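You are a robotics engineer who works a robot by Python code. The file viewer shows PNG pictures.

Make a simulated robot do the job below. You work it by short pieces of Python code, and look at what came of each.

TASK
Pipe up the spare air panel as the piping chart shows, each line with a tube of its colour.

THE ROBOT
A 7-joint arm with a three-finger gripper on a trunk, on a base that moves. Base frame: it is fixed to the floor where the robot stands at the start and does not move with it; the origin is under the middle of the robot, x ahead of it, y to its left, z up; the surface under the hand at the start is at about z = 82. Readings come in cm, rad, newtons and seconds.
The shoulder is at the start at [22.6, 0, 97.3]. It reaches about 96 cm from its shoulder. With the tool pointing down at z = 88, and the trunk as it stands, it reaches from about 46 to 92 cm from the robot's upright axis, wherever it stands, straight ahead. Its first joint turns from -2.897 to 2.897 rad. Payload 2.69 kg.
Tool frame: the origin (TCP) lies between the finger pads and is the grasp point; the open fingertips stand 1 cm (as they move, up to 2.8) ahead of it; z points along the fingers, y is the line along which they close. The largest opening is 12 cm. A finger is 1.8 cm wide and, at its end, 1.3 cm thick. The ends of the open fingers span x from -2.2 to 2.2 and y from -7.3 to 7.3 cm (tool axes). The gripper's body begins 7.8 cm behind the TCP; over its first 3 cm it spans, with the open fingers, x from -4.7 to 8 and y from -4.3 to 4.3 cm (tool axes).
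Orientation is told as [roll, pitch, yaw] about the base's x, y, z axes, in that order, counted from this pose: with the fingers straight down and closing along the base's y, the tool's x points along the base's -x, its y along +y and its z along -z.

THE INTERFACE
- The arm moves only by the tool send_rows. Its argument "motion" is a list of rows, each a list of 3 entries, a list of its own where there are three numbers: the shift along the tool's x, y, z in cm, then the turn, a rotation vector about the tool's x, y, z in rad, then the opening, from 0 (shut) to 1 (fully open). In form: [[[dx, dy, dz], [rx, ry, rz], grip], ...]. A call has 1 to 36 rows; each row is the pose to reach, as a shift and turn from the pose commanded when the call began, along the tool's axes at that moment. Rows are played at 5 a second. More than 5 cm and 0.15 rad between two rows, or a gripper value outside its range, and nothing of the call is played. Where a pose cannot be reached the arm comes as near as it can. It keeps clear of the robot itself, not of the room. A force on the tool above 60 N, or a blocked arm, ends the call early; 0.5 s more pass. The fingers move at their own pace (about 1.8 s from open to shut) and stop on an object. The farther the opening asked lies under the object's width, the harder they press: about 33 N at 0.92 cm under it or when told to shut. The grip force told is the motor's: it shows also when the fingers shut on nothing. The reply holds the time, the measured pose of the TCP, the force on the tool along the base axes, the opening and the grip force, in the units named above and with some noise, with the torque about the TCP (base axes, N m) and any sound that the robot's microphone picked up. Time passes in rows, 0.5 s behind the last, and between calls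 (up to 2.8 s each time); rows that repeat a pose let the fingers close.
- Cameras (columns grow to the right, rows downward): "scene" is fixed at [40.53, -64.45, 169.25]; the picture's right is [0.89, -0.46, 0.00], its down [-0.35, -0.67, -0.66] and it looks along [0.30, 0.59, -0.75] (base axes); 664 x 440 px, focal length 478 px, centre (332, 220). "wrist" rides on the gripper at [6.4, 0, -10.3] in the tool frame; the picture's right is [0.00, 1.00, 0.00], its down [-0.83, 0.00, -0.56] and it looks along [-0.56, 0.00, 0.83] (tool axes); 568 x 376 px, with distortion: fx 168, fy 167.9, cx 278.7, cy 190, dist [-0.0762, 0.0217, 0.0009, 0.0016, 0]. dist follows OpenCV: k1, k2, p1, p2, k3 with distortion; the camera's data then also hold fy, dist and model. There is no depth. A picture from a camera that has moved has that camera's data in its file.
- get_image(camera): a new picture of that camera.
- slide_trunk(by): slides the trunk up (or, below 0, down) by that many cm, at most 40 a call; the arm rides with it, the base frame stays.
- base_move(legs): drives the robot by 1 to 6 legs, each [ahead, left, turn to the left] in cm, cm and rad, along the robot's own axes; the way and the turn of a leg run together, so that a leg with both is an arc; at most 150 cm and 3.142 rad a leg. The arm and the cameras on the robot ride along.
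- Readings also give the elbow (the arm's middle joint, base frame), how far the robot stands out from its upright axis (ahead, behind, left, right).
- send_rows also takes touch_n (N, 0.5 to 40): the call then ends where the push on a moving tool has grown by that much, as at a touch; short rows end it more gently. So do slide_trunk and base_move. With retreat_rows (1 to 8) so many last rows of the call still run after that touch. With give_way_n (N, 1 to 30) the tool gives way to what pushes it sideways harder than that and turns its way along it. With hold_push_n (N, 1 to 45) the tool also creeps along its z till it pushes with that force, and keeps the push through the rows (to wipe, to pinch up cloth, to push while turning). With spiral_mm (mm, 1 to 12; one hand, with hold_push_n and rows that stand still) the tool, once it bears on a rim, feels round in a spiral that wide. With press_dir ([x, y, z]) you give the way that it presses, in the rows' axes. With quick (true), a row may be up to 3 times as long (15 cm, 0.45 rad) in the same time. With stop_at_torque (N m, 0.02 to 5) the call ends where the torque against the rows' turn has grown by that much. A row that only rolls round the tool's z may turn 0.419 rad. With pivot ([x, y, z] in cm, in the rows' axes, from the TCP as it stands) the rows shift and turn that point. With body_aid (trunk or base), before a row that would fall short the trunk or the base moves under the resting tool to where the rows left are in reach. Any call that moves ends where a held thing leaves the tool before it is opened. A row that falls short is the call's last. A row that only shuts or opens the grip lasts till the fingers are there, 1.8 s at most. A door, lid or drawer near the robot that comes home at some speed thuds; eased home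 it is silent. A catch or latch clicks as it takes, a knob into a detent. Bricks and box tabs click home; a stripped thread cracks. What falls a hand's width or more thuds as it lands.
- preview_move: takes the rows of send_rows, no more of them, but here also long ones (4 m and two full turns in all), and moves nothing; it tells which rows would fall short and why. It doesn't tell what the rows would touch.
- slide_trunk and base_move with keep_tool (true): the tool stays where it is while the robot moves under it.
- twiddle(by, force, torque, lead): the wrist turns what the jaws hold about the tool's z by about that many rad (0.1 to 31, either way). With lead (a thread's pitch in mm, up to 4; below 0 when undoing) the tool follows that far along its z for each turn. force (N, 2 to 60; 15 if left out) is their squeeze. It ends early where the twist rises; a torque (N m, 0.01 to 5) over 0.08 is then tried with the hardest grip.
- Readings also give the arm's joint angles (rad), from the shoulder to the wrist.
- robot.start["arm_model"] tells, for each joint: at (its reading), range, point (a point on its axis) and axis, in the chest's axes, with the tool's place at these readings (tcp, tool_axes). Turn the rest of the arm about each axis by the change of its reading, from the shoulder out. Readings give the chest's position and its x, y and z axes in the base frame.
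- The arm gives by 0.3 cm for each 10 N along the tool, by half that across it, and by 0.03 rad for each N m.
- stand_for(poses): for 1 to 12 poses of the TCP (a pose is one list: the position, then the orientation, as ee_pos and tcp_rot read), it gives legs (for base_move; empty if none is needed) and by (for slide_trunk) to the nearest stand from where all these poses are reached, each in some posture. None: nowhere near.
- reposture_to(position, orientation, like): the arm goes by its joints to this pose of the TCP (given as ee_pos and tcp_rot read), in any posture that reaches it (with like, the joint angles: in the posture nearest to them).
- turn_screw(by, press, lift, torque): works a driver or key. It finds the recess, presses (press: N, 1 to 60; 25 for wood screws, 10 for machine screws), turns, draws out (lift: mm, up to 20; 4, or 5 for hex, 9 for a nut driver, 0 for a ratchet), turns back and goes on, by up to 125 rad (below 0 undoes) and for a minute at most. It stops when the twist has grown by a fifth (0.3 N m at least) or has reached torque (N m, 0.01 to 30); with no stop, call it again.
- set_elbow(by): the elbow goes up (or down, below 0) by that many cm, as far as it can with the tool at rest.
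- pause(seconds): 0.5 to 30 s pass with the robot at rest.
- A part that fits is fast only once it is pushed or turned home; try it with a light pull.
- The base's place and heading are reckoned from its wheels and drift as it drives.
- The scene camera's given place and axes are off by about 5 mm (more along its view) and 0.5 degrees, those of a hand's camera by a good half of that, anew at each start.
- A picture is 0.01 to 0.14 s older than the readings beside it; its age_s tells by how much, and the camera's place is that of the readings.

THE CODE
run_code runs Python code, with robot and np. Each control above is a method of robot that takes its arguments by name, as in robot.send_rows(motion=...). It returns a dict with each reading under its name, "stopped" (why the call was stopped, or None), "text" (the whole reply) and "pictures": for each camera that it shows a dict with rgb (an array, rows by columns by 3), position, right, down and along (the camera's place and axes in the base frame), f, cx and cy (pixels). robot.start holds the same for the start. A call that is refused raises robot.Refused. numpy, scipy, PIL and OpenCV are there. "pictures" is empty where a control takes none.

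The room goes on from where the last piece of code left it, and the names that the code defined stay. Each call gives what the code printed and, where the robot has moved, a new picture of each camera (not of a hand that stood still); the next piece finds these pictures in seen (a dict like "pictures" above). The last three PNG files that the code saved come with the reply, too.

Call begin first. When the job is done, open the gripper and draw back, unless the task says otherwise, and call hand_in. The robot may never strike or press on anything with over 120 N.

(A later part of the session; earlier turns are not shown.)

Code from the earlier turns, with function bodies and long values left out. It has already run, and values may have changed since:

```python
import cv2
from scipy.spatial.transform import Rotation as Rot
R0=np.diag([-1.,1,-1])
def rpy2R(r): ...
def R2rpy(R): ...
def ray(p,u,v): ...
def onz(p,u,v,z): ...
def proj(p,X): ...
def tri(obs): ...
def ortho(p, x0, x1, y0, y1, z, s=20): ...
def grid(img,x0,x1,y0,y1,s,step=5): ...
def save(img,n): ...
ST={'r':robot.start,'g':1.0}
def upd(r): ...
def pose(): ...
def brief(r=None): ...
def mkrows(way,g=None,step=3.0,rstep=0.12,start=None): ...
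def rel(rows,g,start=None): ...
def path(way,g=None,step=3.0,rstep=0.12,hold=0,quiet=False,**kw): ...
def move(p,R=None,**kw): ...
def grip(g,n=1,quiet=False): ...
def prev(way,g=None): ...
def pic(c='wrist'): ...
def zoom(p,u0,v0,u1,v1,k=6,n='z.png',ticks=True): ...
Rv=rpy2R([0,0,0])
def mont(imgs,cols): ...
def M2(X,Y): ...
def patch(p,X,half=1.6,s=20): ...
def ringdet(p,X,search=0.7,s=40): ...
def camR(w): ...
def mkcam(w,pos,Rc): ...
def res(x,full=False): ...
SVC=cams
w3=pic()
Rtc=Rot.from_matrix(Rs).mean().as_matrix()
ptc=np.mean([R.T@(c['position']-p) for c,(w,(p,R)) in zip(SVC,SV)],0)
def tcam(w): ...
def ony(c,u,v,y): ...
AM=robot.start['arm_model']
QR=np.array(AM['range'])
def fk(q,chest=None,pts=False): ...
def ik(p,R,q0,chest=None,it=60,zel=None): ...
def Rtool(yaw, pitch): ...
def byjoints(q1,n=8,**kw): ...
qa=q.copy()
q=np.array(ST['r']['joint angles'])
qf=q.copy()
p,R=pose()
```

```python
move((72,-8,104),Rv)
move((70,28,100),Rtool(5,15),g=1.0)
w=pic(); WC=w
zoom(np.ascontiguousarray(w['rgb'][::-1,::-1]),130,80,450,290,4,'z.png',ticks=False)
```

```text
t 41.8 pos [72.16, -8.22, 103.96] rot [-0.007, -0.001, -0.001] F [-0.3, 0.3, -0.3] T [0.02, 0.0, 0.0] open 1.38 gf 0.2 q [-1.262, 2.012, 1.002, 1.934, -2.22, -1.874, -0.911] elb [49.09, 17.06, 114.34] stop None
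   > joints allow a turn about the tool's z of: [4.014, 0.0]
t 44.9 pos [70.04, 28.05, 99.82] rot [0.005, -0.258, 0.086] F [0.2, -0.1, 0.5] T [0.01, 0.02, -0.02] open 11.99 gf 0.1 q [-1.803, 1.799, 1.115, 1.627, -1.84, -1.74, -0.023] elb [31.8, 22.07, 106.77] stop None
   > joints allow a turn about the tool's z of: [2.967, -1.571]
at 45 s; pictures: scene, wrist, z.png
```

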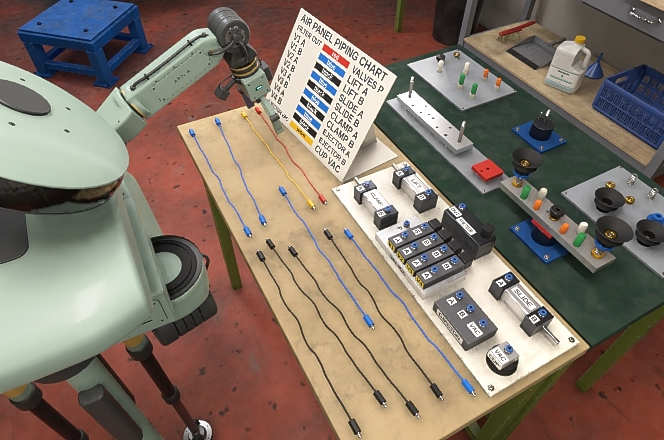

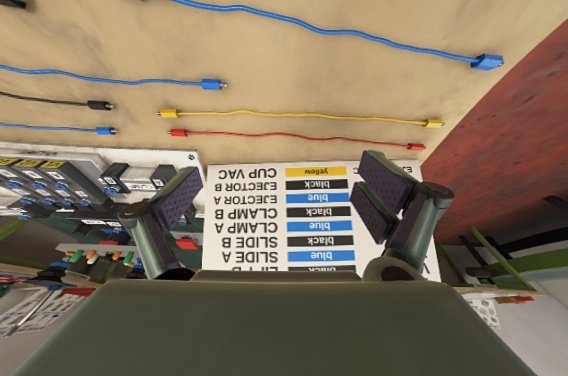

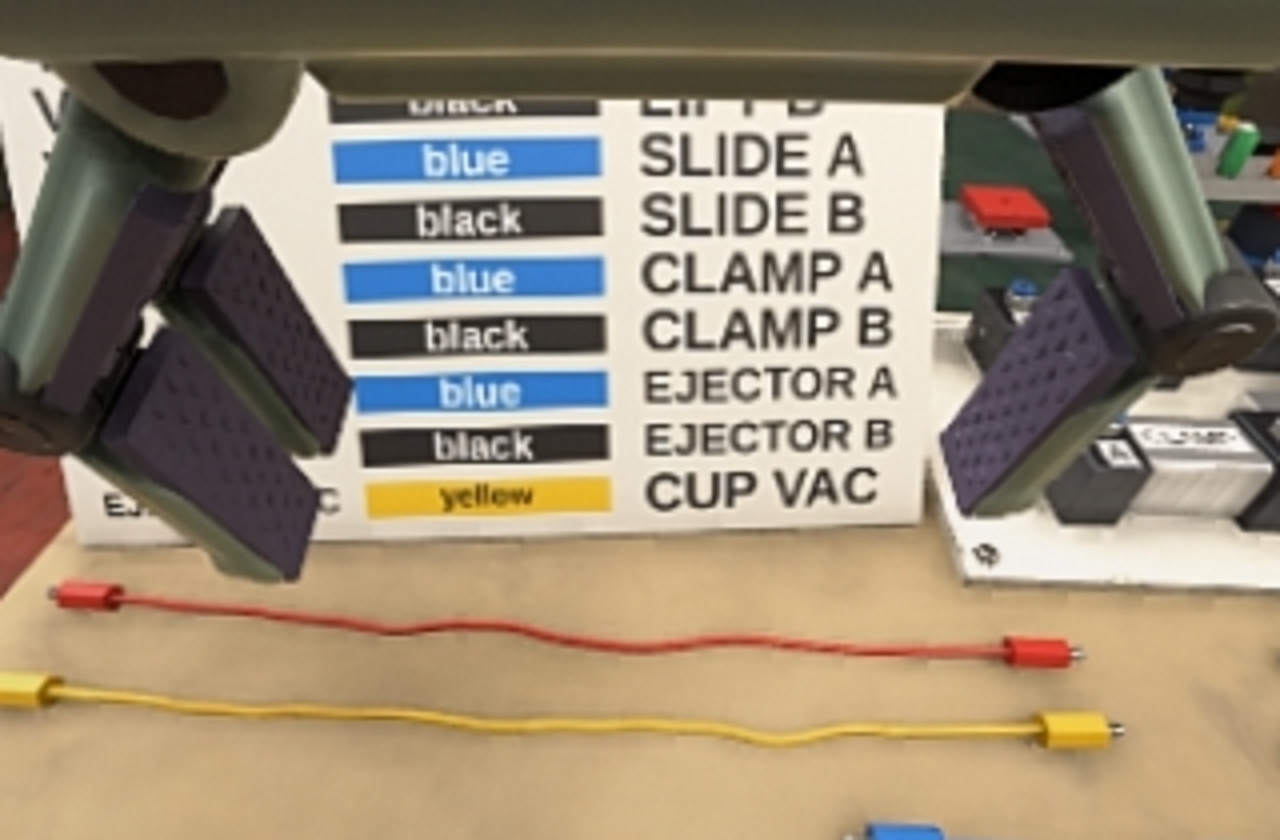

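```python
from scipy.optimize import minimize
ST['c']=pose()
def meas():
    r=ST['r']; return np.array(r['ee_pos'],float),rpy2R(r['tcp_rot'])
def pose(): return ST['c'][0].copy(),ST['c'][1].copy()
def blend(c,k):
    pm,Rm=meas(); return c[0]+k*(pm-c[0]), c[1]@Rot.from_rotvec(k*Rot.from_matrix(c[1].T@Rm).as_rotvec()).as_matrix()
def play(rows,g=None,quiet=False,k=0.25,**kw):
    g=ST['g'] if g is None else g; rows=list(rows)
    while rows:
        p0,Rr=pose(); n=0
        while n<min(36,len(rows)) and (n==0 or Rot.from_matrix(Rr.T@rows[n][1]).magnitude()<2.0): n+=1
        ch,rows=rows[:n],rows[n:]
        r=upd(robot.send_rows(motion=rel(ch,g),**kw)); ST['g']=g
        far=np.linalg.norm(np.array(r['ee_pos'])-ch[-1][0])>0.8
        if r['stopped'] or far or kw.get('hold_push_n') or kw.get('give_way_n'):
            ST['c']=meas()
            if far and not r['stopped'] and not kw.get('hold_push_n'): print('FELL SHORT'); quiet=False; r['stopped']='fell short'
            if r['stopped']: break
        else: ST['c']=blend(ch[-1],k)
    if not quiet or (r['stopped'] and quiet!=2): brief(r)
    return r
def path(way,g=None,step=3.0,rstep=0.12,hold=0,**kw):
    rows=mkrows(way,g,step,rstep); rows+=[rows[-1]]*hold
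    return play(rows,g,**kw)
def nudge(dp,**kw):
    p,R=pose(); kw.setdefault('k',0); return move(p+np.array(dp,float),R,**kw)
def brief(r=None):
    r=r or ST['r']
    print('t',r['time'],'pos',r['ee_pos'],'rot',r['tcp_rot'],'F',r['ft_force'],'T',r['torque'],'open',r['opening'],'gf',r['grasp_force'],'q',np.round(r['joint angles'],2).tolist())
    known=('time','ee_pos','tcp_rot','ft_force','torque','opening','grasp_force','joint angles','elbow','trunk travel','robot x','stands out','chest','joints allow')
    for l in r['text'].split('\n'):
        if not l.startswith(known): print('   >',l)
def wcam(w=None,c=None):
    # wrist picture with the camera's place taken from the tracked tool pose
    w=w or pic(); p,R=c or blend(ST['c'],0.4)
    return mkcam(w,p+R@ptc,R@Rtc)
SL,SR,STL=2.6,0.693,1.0
def hexpts(c,s,up=(0,0,1),roll=0):
    s=np.array(s,float)/np.linalg.norm(s); a=np.cross(up,s); a/=np.linalg.norm(a); b=np.cross(s,a)
    t=roll+np.arange(6)*np.pi/3; ring=SR*(np.outer(np.cos(t),a)+np.outer(np.sin(t),b))
    return np.vstack([c+s*SL/2+ring,c-s*SL/2+ring])
def score(rgb,col):
    I=rgb.astype(float); R,G,B=I[...,0],I[...,1],I[...,2]
    if col=='red': return np.clip((R-G)/(R+G+20)-0.26,-0.14,0.14)/0.14
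    if col=='blue': return np.clip((B-R)/(R+B+20)-0.08,-0.25,0.25)/0.25
    if col=='yellow': return np.clip((G-B)/(G+B+20)-0.33,-0.14,0.14)/0.14
    if col=='black': return np.minimum(np.clip((115-R)/45,-1,1),np.clip((32-np.abs(R-B))/12,-1,1))
def polyscore(S,uv):
    h=cv2.convexHull(uv.astype(np.float32))[:,0]
    u0,v0=np.floor(h.min(0)).astype(int)-2; u1,v1=np.ceil(h.max(0)).astype(int)+3
    u0,v0=max(u0,0),max(v0,0); u1,v1=min(u1,S.shape[1]),min(v1,S.shape[0])
    if u1<=u0 or v1<=v0: return -1e3
    V,U=np.mgrid[v0:v1,u0:u1]; c=h.mean(0); D=np.full(U.shape,9.)
    for a,b in zip(h,np.roll(h,-1,0)):
        n=np.array([b[1]-a[1],a[0]-b[0]]); n/=np.linalg.norm(n)+1e-9
        if n@(c-a)<0: n=-n
        D=np.minimum(D,(U-a[0])*n[0]+(V-a[1])*n[1])
    return (np.clip(D+.5,0,1)*S[v0:v1,u0:u1]).sum()
def azv(a,el=0): a,el=np.radians([a,el]); return np.array([np.cos(a)*np.cos(el),np.sin(a)*np.cos(el),np.sin(el)])
def drawsl(im,w,c,s,u0,v0,k,roll=0,up=(0,0,1)):
    f=lambda X:[tuple(np.round((a-[u0,v0]+.5)*k).astype(int).tolist()) for a in proj(w,X)]
    h=cv2.convexHull(np.array(f(hexpts(c,s,up,roll)))); cv2.polylines(im,[h],True,(0,255,0),1)
    a,b=f(np.array([c+s*SL/2,c+s*(SL/2+STL)])); cv2.line(im,a,b,(255,0,255),1); cv2.circle(im,b,3,(255,0,255),1)
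def fitsl(w,col,xy,az,z=82.6,show='z.png',rng=0.8,daz=20):
    S=score(w['rgb'],col)
    f=lambda x:-polyscore(S,proj(w,hexpts(np.array([x[0],x[1],z]),azv(x[2]*20))))
    g=np.linspace(-rng,rng,max(3,int(rng*2/0.5)+1))
    best=min(([xy[0]+a,xy[1]+b,(az+d)/20] for a in g for b in g for d in (-daz,0,daz)),key=f)
    o=minimize(f,best,method='Nelder-Mead',options=dict(xatol=2e-3,fatol=1e-2,initial_simplex=np.array(best)+np.vstack([np.zeros(3),0.3*np.eye(3)])))
    c=np.array([o.x[0],o.x[1],z]); a=o.x[2]*20
    area=polyscore(np.ones_like(S),proj(w,hexpts(c,azv(a))))
    if show:
        u,v=np.round(proj(w,c)[0]).astype(int); im=zoom(w,u-50,v-50,u+50,v+50,7,None); drawsl(im,w,c,azv(a),u-50,v-50,7); save(im,show)
    print('sleeve',c.round(2),'az',round(a,1),'fill',round(-o.fun/area,2))
    return c,a
path([((72,14,98),Rtool(-30,0)),((77.3,11.8,92),Rtool(-90,0)),((77.3,11.8,87.5),Rtool(-90,0))],g=0.21)
w=wcam(); c,a=fitsl(w,'red',(77.3,11.6),-90)
```

```text
t 48.8 pos [77.28, 11.89, 87.63] rot [0.006, 0.002, -1.574] F [0.2, -0.6, -0.3] T [0.02, -0.01, 0.03] open 2.56 gf 0.1 q [-1.49, 1.78, 1.37, 1.84, -1.83, -1.7, 1.18]
sleeve [76.77 11.68 82.6 ] az -88.5 fill 0.68
at 49 s; pictures: scene, wrist, z.png
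```

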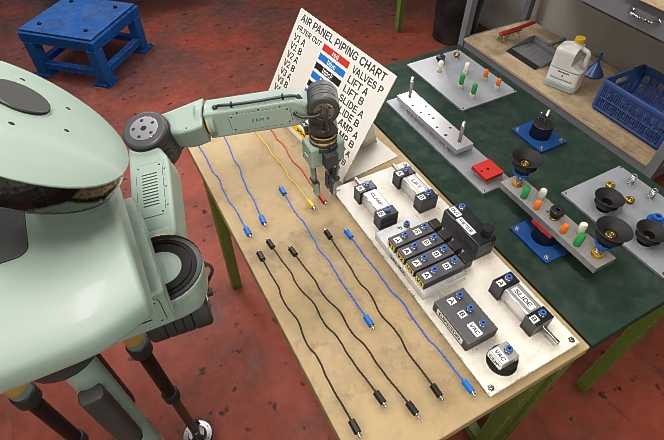

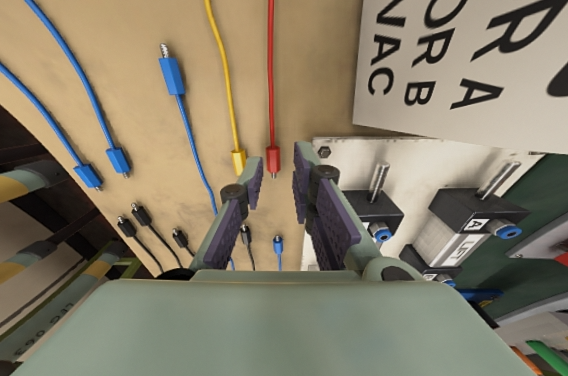

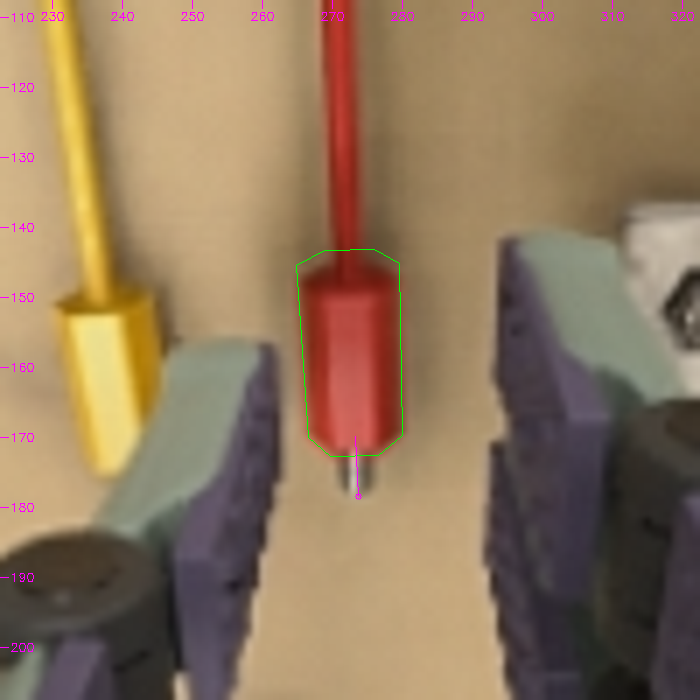

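```python
def fitsize(w,col,xy,az):
    global SL,SR
    S=score(w['rgb'],col)
    def f(x):
        global SL,SR
        SL,SR=x[3],x[4]
        return -polyscore(S,proj(w,hexpts(np.array([x[0],x[1],82+SR*.866]),azv(x[2]*20))))
    x0=np.array([*xy,az/20,2.4,0.64])
    o=minimize(f,x0,method='Nelder-Mead',options=dict(xatol=1e-3,fatol=1e-3,initial_simplex=x0+np.vstack([np.zeros(5),np.diag([.2,.2,.2,.2,.05])])))
    print(col,o.x.round(3))
fitsize(w,'red',(76.77,11.6),-88); fitsize(w3,'yellow',(73.5,11.5),-88); fitsize(w3,'blue',(77.4,-1.6),90); fitsize(w3,'black',(72.9,0.45),90);fitsize(w,'blue',(69,18.5),90);fitsize(SVC[0],'red',(76.8,11.6),-88);fitsize(SVC[0],'blue',(77.4,-1.6),90)
zoom(w,150,35,200,105,12,'z.png')
print(onz(w,163.5,43,82.55),onz(w,167.5,57,82.55))
```

```text
red [76.778 11.604 -4.486  2.487  0.66 ]
yellow [73.51  11.442 -4.464  2.217  0.752]
blue [77.376 -1.655  4.527  2.354  0.679]
black [72.911  0.725  4.635  2.809  0.67 ]
blue [68.908 18.654  4.567  2.497  0.719]
red [76.758 11.692 -4.403  2.348  0.652]
blue [77.202 -1.614  4.489  2.57   0.66 ]
[68.88888981 20.80367488 82.55      ] [68.89971464 19.98207513 82.55      ]
at 49 s; pictures: z.png
```

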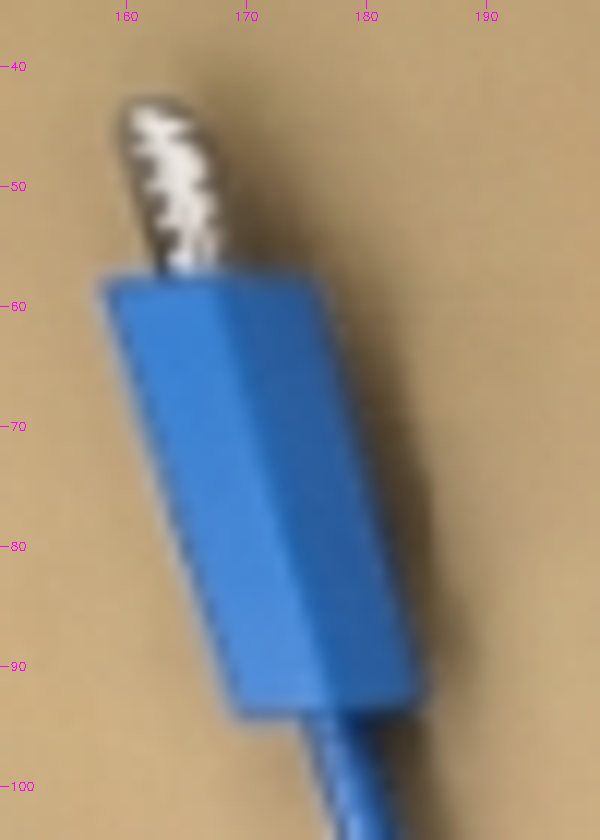

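```python
SL,SR,STL=2.5,0.67,0.95
c,a=fitsl(w,'red',(76.8,11.6),-89,show=None)
def descend(c,a,off=0.5,g=0.19,zt=82.0):
    p=c-off*azv(a); R=Rtool(a,0)
    move((p[0],p[1],zt+4.3),R,g=g,quiet=True)
    move((p[0],p[1],zt+3.2),R,quiet=True,step=0.6,touch_n=4)
    r=move((p[0],p[1],zt+2.3),R,step=0.1,touch_n=1.5,quiet=2)
    print('touch z',r['ee_pos'],r['stopped'] is not None,r['ft_force'])
    return r
descend(c,a)
nudge((0,0,0.06),quiet=True)
w=wcam(); fitsl(w,'red',c[:2],a,show='z.png')
grip(0.7/12,2)
w=wcam(); zoom(w,228,120,328,220,7,'z2.png')
```

```text
sleeve [76.77 11.63 82.6 ] az -89.6 fill 0.76
touch z [76.67, 12.28, 84.86] True [-0.7, -0.1, 1.1]
sleeve [76.75 11.71 82.6 ] az -88.1 fill 0.76
t 53.8 pos [76.79, 12.19, 84.9] rot [-0.001, -0.005, -1.566] F [0.2, 0.1, 0.5] T [-0.04, 0.0, -0.01] open 1.4 gf 19.6 q [-1.51, 1.74, 1.41, 1.87, -1.79, -1.67, 1.18]
   > mean force: [0.13, -0.05, 0.07]
at 54 s; pictures: scene, wrist, z.png, z2.png
```

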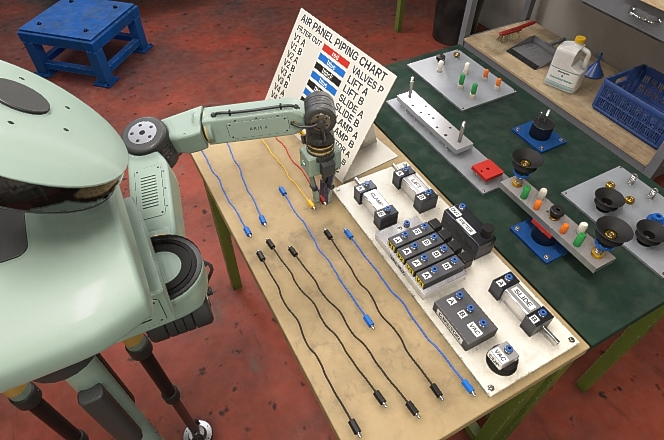

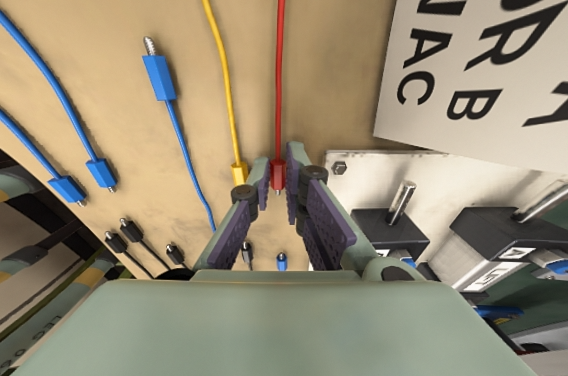

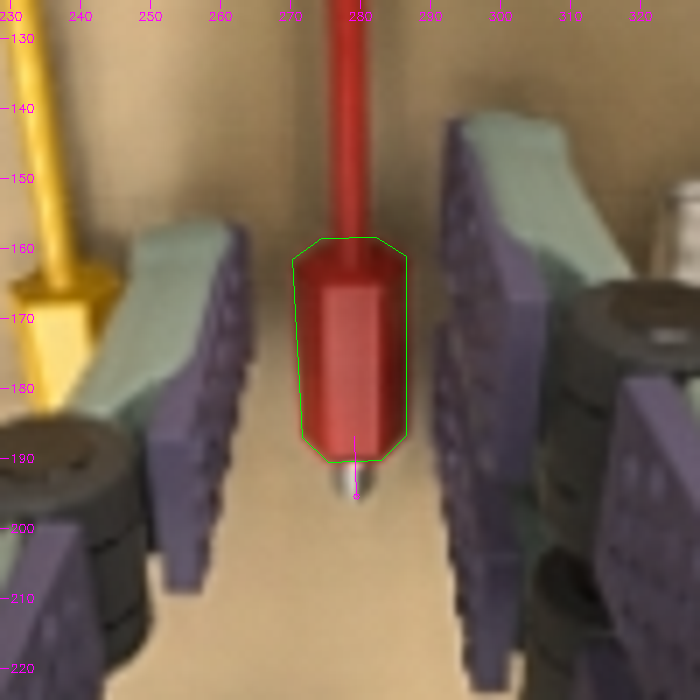

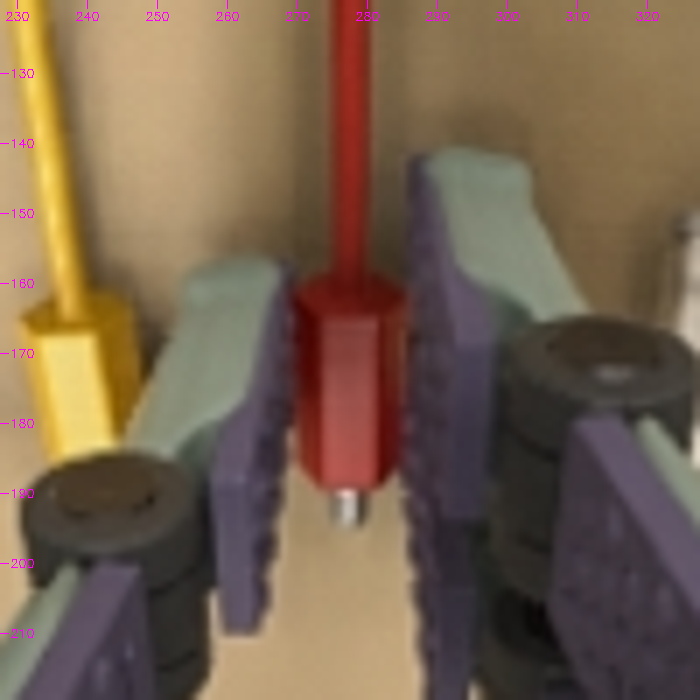

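```python
nudge((0,0,2),step=1,quiet=True)
move((76,8,97),Rtool(-90,0),step=2)
s=pic('scene'); zoom(s,200,70,380,230,6,'z.png')
```

```text
t 56.3 pos [76.27, 8.01, 96.81] rot [-0.006, -0.003, -1.565] F [0.0, -0.2, -0.3] T [0.01, -0.02, 0.03] open 1.4 gf 19.2 q [-1.45, 1.9, 1.22, 1.8, -1.99, -1.82, 1.1]
at 56 s; pictures: scene, wrist, z.png
```

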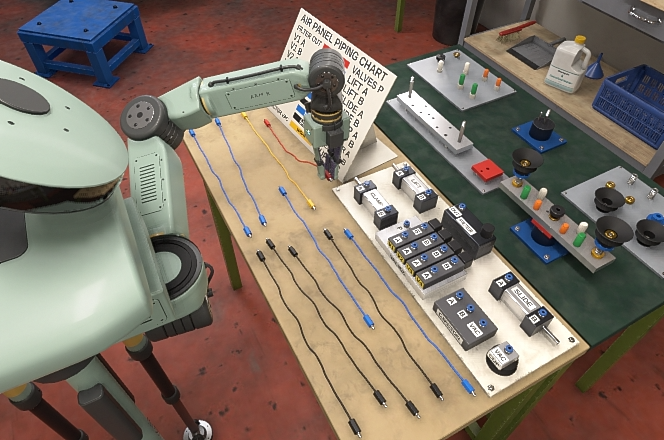

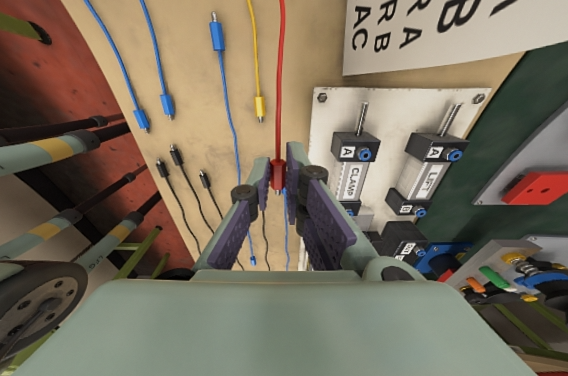

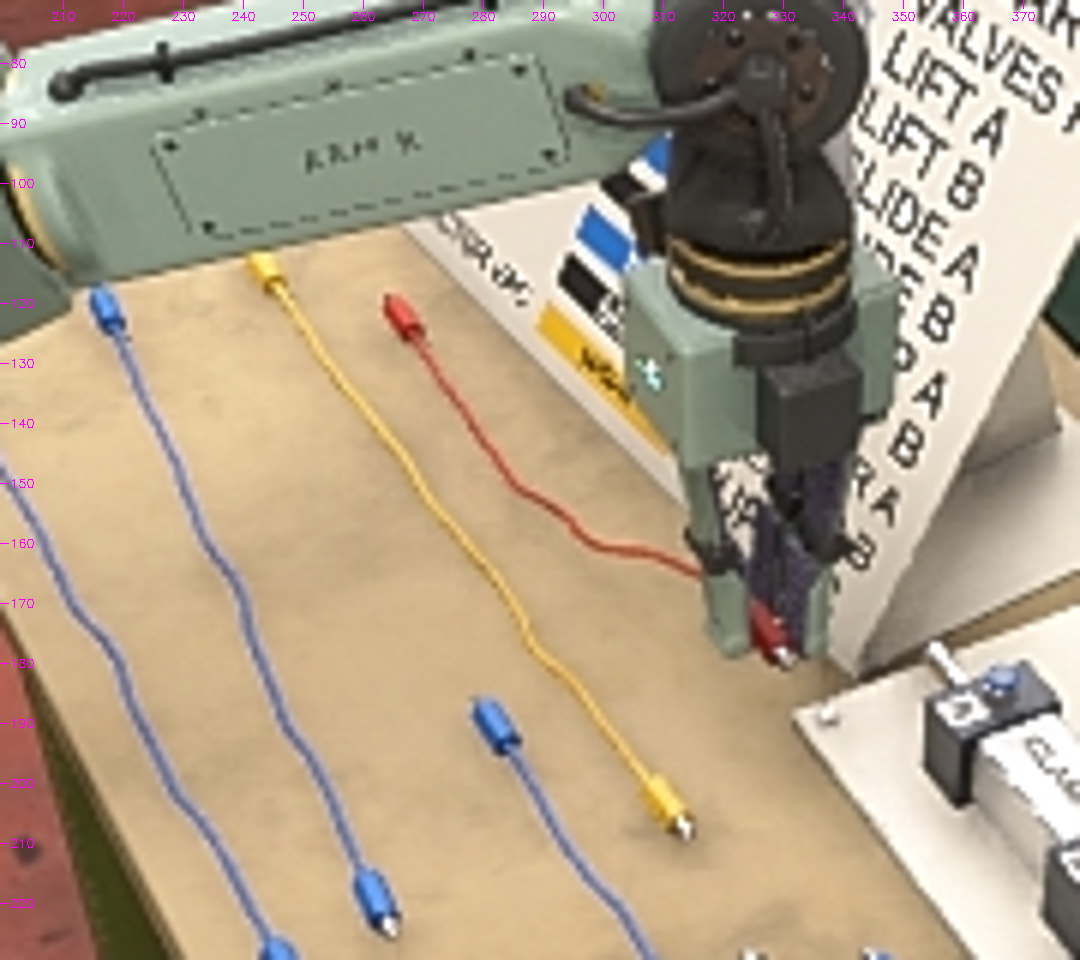

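```python
move((76.8,8,86),Rtool(-90,0),step=2,quiet=True)
move((76.8,8,84.3),Rtool(-90,0),step=0.15,touch_n=2.5)
grip(0.2,2,quiet=True)
move((76.8,8,90),Rtool(-90,0),quiet=True)
path([((73,8,92),Rtool(-45,0)),((73,8,92),Rtool(45,0)),((76.8,8,88),Rtool(90,0))],rstep=0.14)
w=wcam(); c,a=fitsl(w,'red',(76.8,7.5),-90)
```

```text
t 60.4 pos [76.82, 7.88, 84.92] rot [-0.006, -0.002, -1.565] F [-1.1, -0.7, 0.4] T [-0.02, 0.01, 0.01] open 1.4 gf 19.8 q [-1.46, 1.75, 1.4, 1.94, -1.8, -1.66, 1.06]
   > stopped in row 9: the force on the tool changed by as much as was asked; the commanded pose now lies on the row's line, as far along as the tool got
t 67.7 pos [76.66, 8.01, 88.08] rot [0.002, 0.004, 1.568] F [-0.8, 0.2, -0.1] T [-0.02, 0.01, -0.03] open 2.39 gf 0.1 q [-1.49, 1.91, 1.43, 1.92, -1.94, -1.59, -2.02]
sleeve [76.8   7.42 82.6 ] az -91.3 fill 0.82
at 68 s; pictures: scene, wrist, z.png
```

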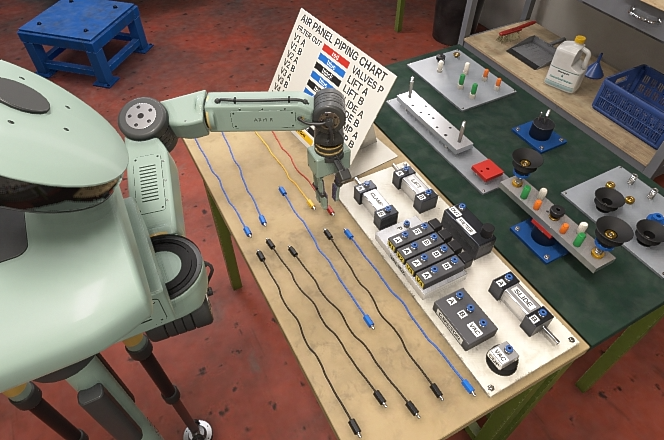

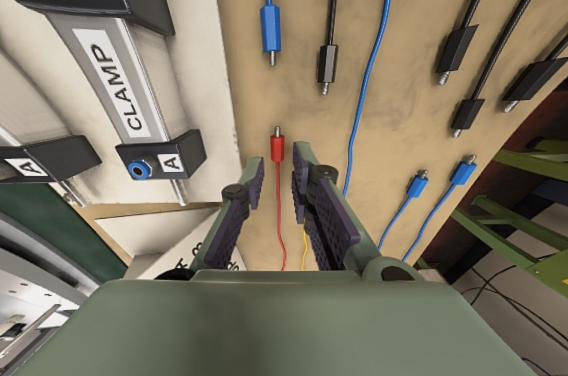

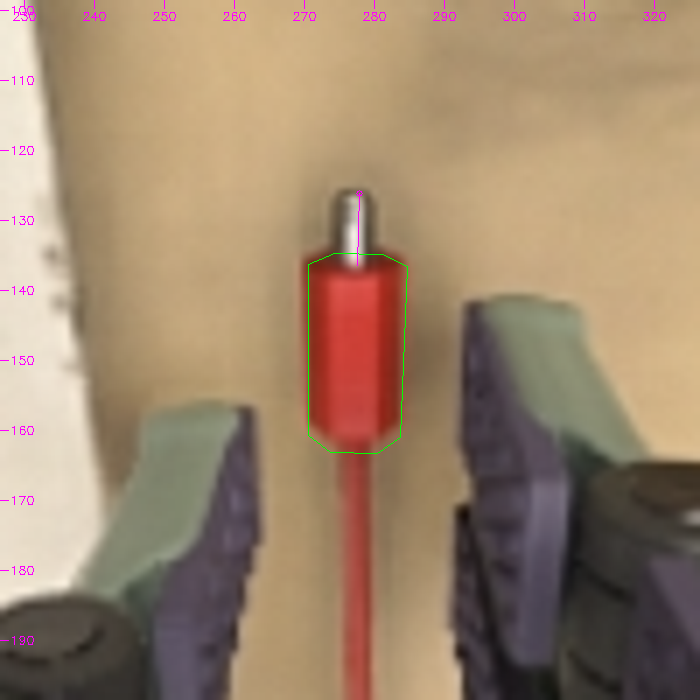

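```python
SL,SR,STL=2.4,0.68,1.0
c,a=fitsl(w,'red',(76.8,7.4),-90,show=None)
def descend(c,a,off=0.5,g=0.19,zt=82.0):
    p=c-off*azv(a); R=Rtool(a+180,0)
    move((p[0],p[1],zt+4.3),R,g=g,quiet=True)
    move((p[0],p[1],zt+3.2),R,quiet=True,step=0.6,touch_n=5)
    r=move((p[0],p[1],zt+2.2),R,step=0.1,touch_n=3,quiet=2)
    print('touch z',r['ee_pos'],r['stopped'] is not None,r['ft_force'])
    return r
descend(c,a)
nudge((0,0,0.05),quiet=True)
w=wcam(); c,a=fitsl(w,'red',c[:2],a,show='z.png'); p,R=blend(ST['c'],0.4); print('in tool',R.T@(c-p))
grip(0.7/12,2)
nudge((0,0,3),step=1,quiet=True)
w=wcam(); zoom(w,228,100,328,200,7,'z2.png')
```

```text
sleeve [76.8  7.4 82.6] az -90.6 fill 0.84
touch z [76.81, 7.79, 84.91] True [0.2, 0.5, 0.9]
sleeve [76.79  7.39 82.6 ] az -89.3 fill 0.83
in tool [0.41198078 0.02105604 2.34193195]
t 72.2 pos [76.81, 7.78, 84.91] rot [0.001, 0.002, 1.56] F [0.1, 0.1, 0.3] T [0.0, -0.01, 0.02] open 1.38 gf 21.5 q [-1.48, 1.86, 1.48, 1.94, -1.88, -1.55, -2.04]
   > mean force: [0.09, -0.18, 0.06]
at 73 s; pictures: scene, wrist, z.png, z2.png
```

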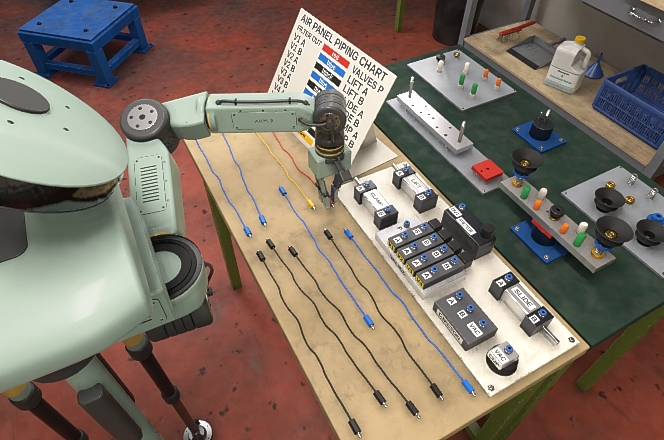

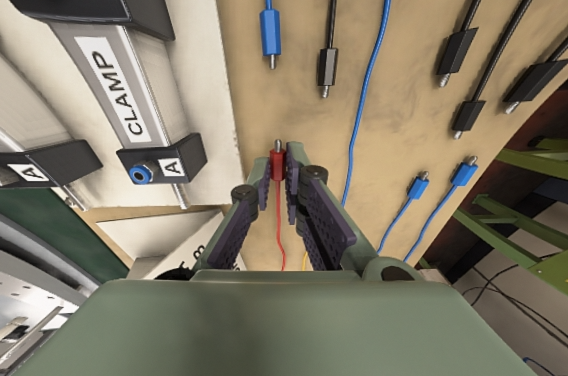

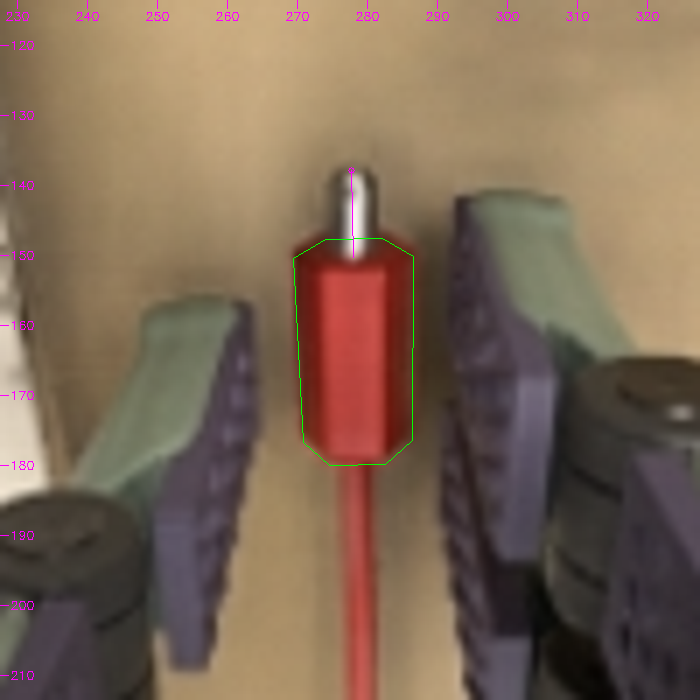

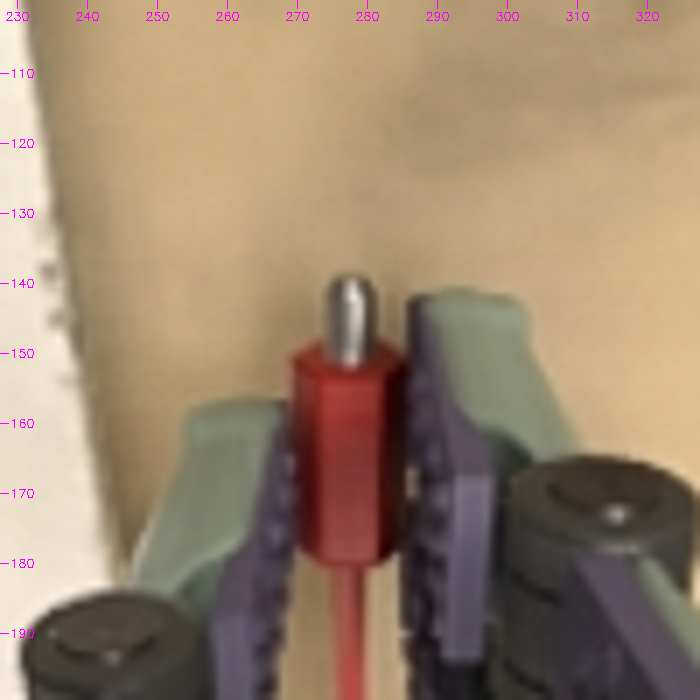

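```python
def tcp_for(X,R,pt): return np.array(X,float)-R@np.array(pt,float)
tipT=np.array([2.58,0,2.2])
R60=Rtool(0,60)
path([((76,5,96),Rtool(90,0)),((77,3,98),Rtool(30,10)),((82,2,96),Rtool(0,40)),(tcp_for((87.3,2.05,89.5),R60,tipT),R60)],step=2.5,rstep=0.12)
w=wcam(); zoom(w,178,80,378,230,5,'z.png')
r=move(tcp_for((87.3,2.05,85.8),R60,tipT),R60,step=0.12,touch_n=2.5)
p,R=meas(); print('tip',p+R@tipT,'corner',p+R@[2.2,0,2.77])
w=wcam(); zoom(w,178,80,378,230,5,'z2.png')
s=pic('scene'); u,v=proj(s,p)[0]; zoom(s,u-70,v-70,u+50,v+50,8,'z3.png')
```

```text
t 78.5 pos [86.86, 2.2, 92.95] rot [-0.015, -1.048, 0.012] F [0.7, 0.9, -0.4] T [-0.01, -0.04, -0.02] open 1.38 gf 21.2 q [-1.57, 1.36, 1.24, 2.36, -0.94, -1.16, -0.78]
t 85.3 pos [86.61, 2.22, 90.17] rot [-0.015, -1.048, 0.014] F [0.8, 0.2, 0.8] T [-0.04, -0.01, 0.01] open 1.38 gf 21.8 q [-1.59, 1.31, 1.31, 2.38, -0.87, -1.15, -0.78]
   > stopped in row 25: the force on the tool changed by as much as was asked; the commanded pose now lies on the row's line, as far along as the tool got
tip [87.22811833  2.19565223 86.83627282] corner [87.91171435  2.19667268 86.88094306]
at 85 s; pictures: scene, wrist, z.png, z2.png, z3.png
```

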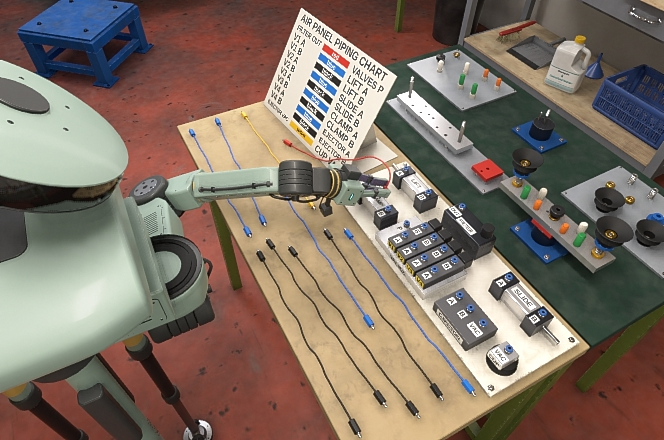

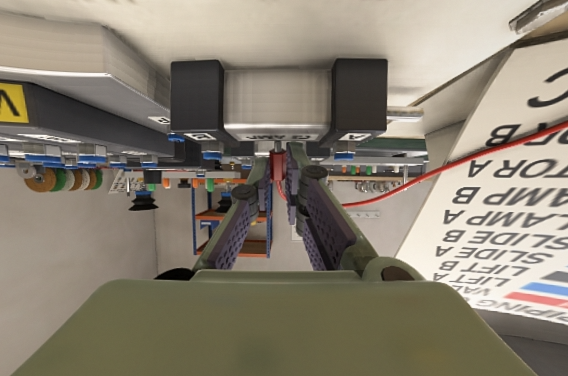

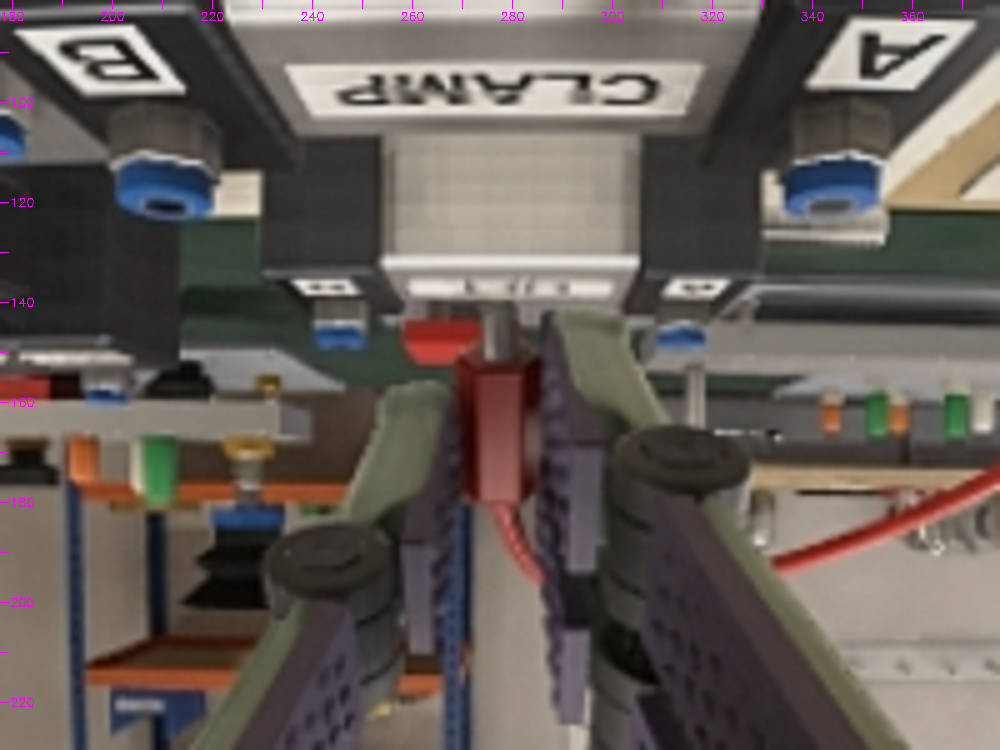

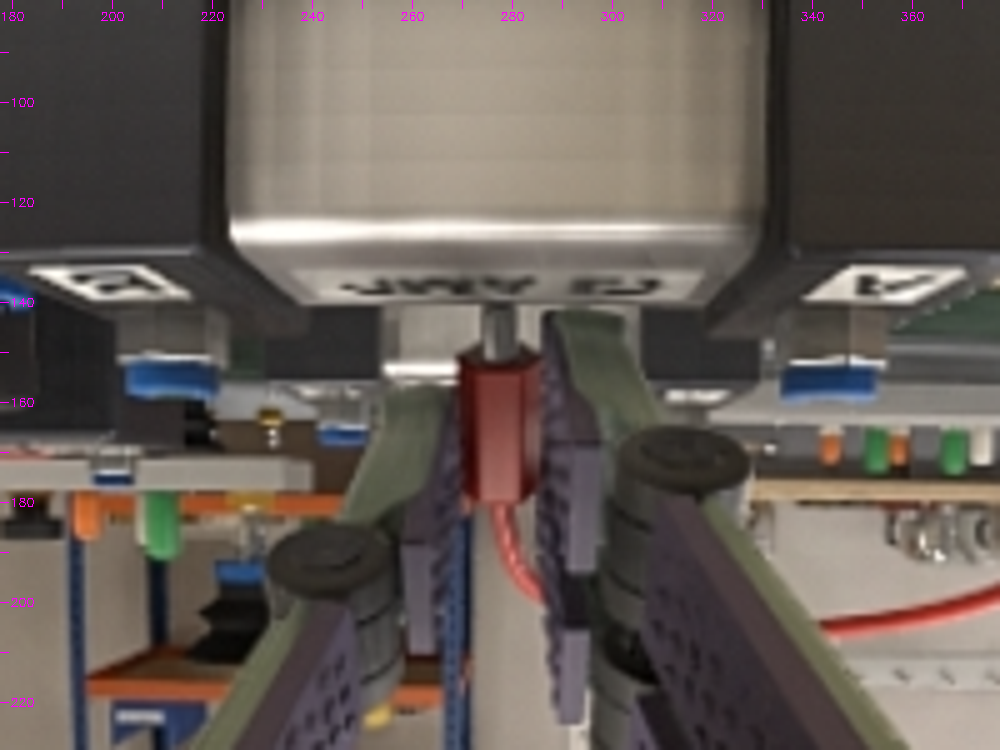

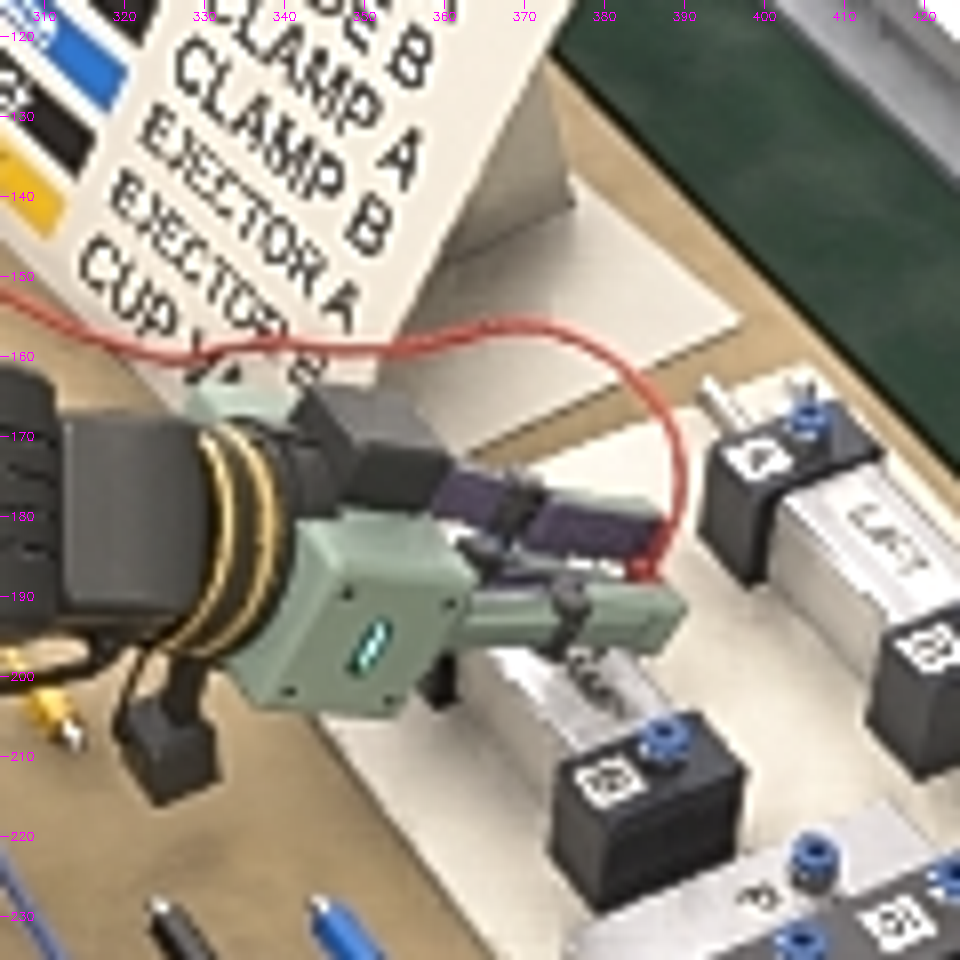

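```python
hc=np.array([2.38,0,2.2])
nudge((0,0,1.0),quiet=True)
R45=Rtool(0,45)
path([(tcp_for((89.5,2.05,88),R45,hc),R45),(tcp_for((89.5,2.05,87),R45,hc),R45)],step=1,quiet=True)
move(tcp_for((89.5,2.05,86.52),R45,hc),R45,step=0.15,touch_n=3)
p,R=meas(); print('hc',p+R@hc)
r=nudge((-1.3,0,0),step=0.08,touch_n=2.5)
p,R=meas(); print('hc',p+R@hc,'corner',p+R@[2.2,0,2.77],ST['r']['elbow'])
w=wcam(); zoom(w,228,100,328,200,7,'z2.png')
```

```text
t 88.2 pos [89.71, 2.02, 89.77] rot [0.006, -0.779, -0.005] F [0.2, 0.9, -0.7] T [0.03, -0.06, 0.01] open 1.38 gf 22.0 q [-1.41, 1.49, 1.25, 2.15, -1.16, -1.3, -0.73]
hc [89.56204279  2.03393988 86.53235976]
t 91.1 pos [89.03, 1.98, 89.67] rot [0.006, -0.781, -0.005] F [1.2, -0.7, -0.6] T [0.0, 0.01, 0.01] open 1.38 gf 21.7 q [-1.43, 1.48, 1.24, 2.17, -1.16, -1.3, -0.74]
   > stopped in row 12: the force on the tool changed by as much as was asked; the commanded pose now lies on the row's line, as far along as the tool got
hc [88.88851828  1.9939075  86.43207018] corner [89.41763361  1.99468192 86.15397602] [45.28, 22.59, 94.61]
at 91 s; pictures: scene, wrist, z2.png
```

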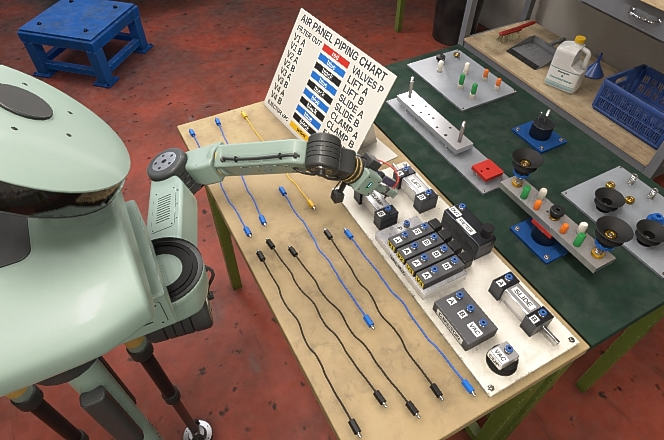

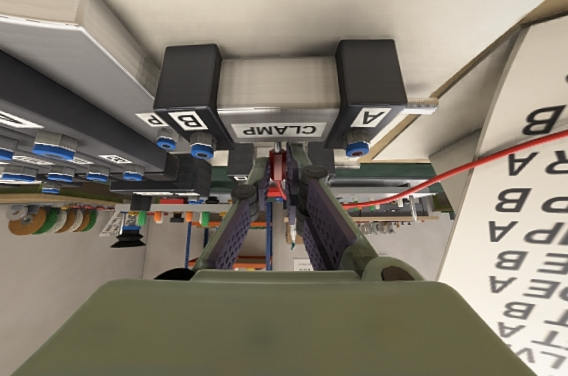

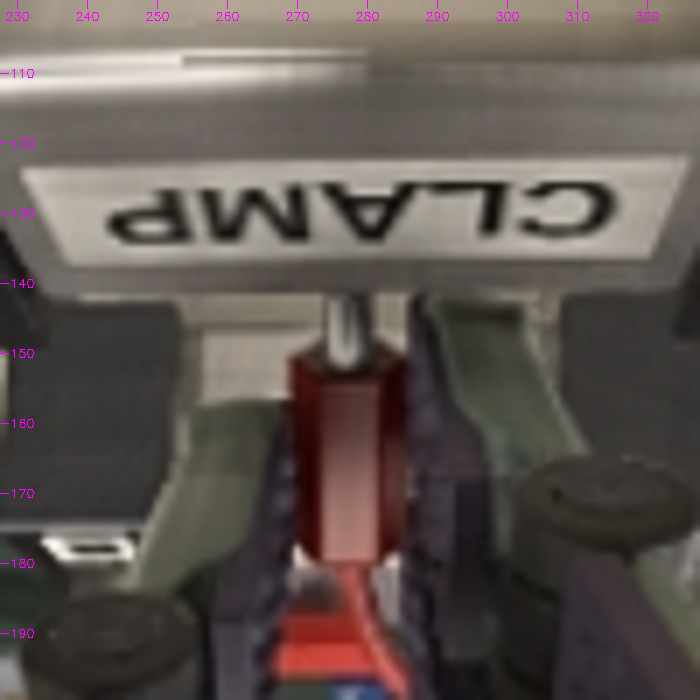

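```python
p,R=pose(); H=p+R@hc+[0,0,0.05]; cor=np.array([-0.13,0,2.2]); L=2.51
def pv(H,pp,gm,L=2.51,yaw=0):
    R=Rtool(yaw,90-pp); g=np.radians(gm)
    return tcp_for(H+L*(np.sin(g)*azv(yaw)+np.array([0,0,np.cos(g)])),R,cor),R
for pp,gm in [(52,41),(60,37),(75,28)]:
    r=path([pv(H,pp,gm)],step=0.25,rstep=0.04,hold=2,k=0,touch_n=18)
    if r['stopped']: break
w=wcam(); zoom(w,228,110,328,210,7,'z2.png')
s=pic('scene'); u,v=proj(s,pose()[0])[0]; zoom(s,u-50,v-50,u+40,v+40,10,'z3.png')
```

```text
t 92.2 pos [89.39, 1.9, 89.96] rot [0.0, -0.671, -0.007] F [8.3, -0.8, -3.4] T [0.02, -0.29, 0.01] open 1.38 gf 22.2 q [-1.37, 1.54, 1.22, 2.09, -1.28, -1.38, -0.7]
   > mean force: [8.08, -0.03, -2.54]
t 93.7 pos [89.47, 2.04, 90.34] rot [0.0, -0.535, 0.003] F [7.8, -0.8, -1.8] T [-0.04, -0.26, 0.04] open 1.38 gf 21.4 q [-1.31, 1.59, 1.21, 1.98, -1.4, -1.48, -0.67]
   > mean force: [8.17, -0.58, -2.91]
t 95.7 pos [89.53, 1.95, 90.71] rot [0.002, -0.277, 0.001] F [7.3, 0.9, 0.6] T [0.02, -0.31, -0.01] open 1.24 gf 17.2 q [-1.18, 1.67, 1.23, 1.76, -1.58, -1.65, -0.6]
   > mean force: [8.44, 0.3, -0.35]
at 96 s; pictures: scene, wrist, z2.png, z3.png
```

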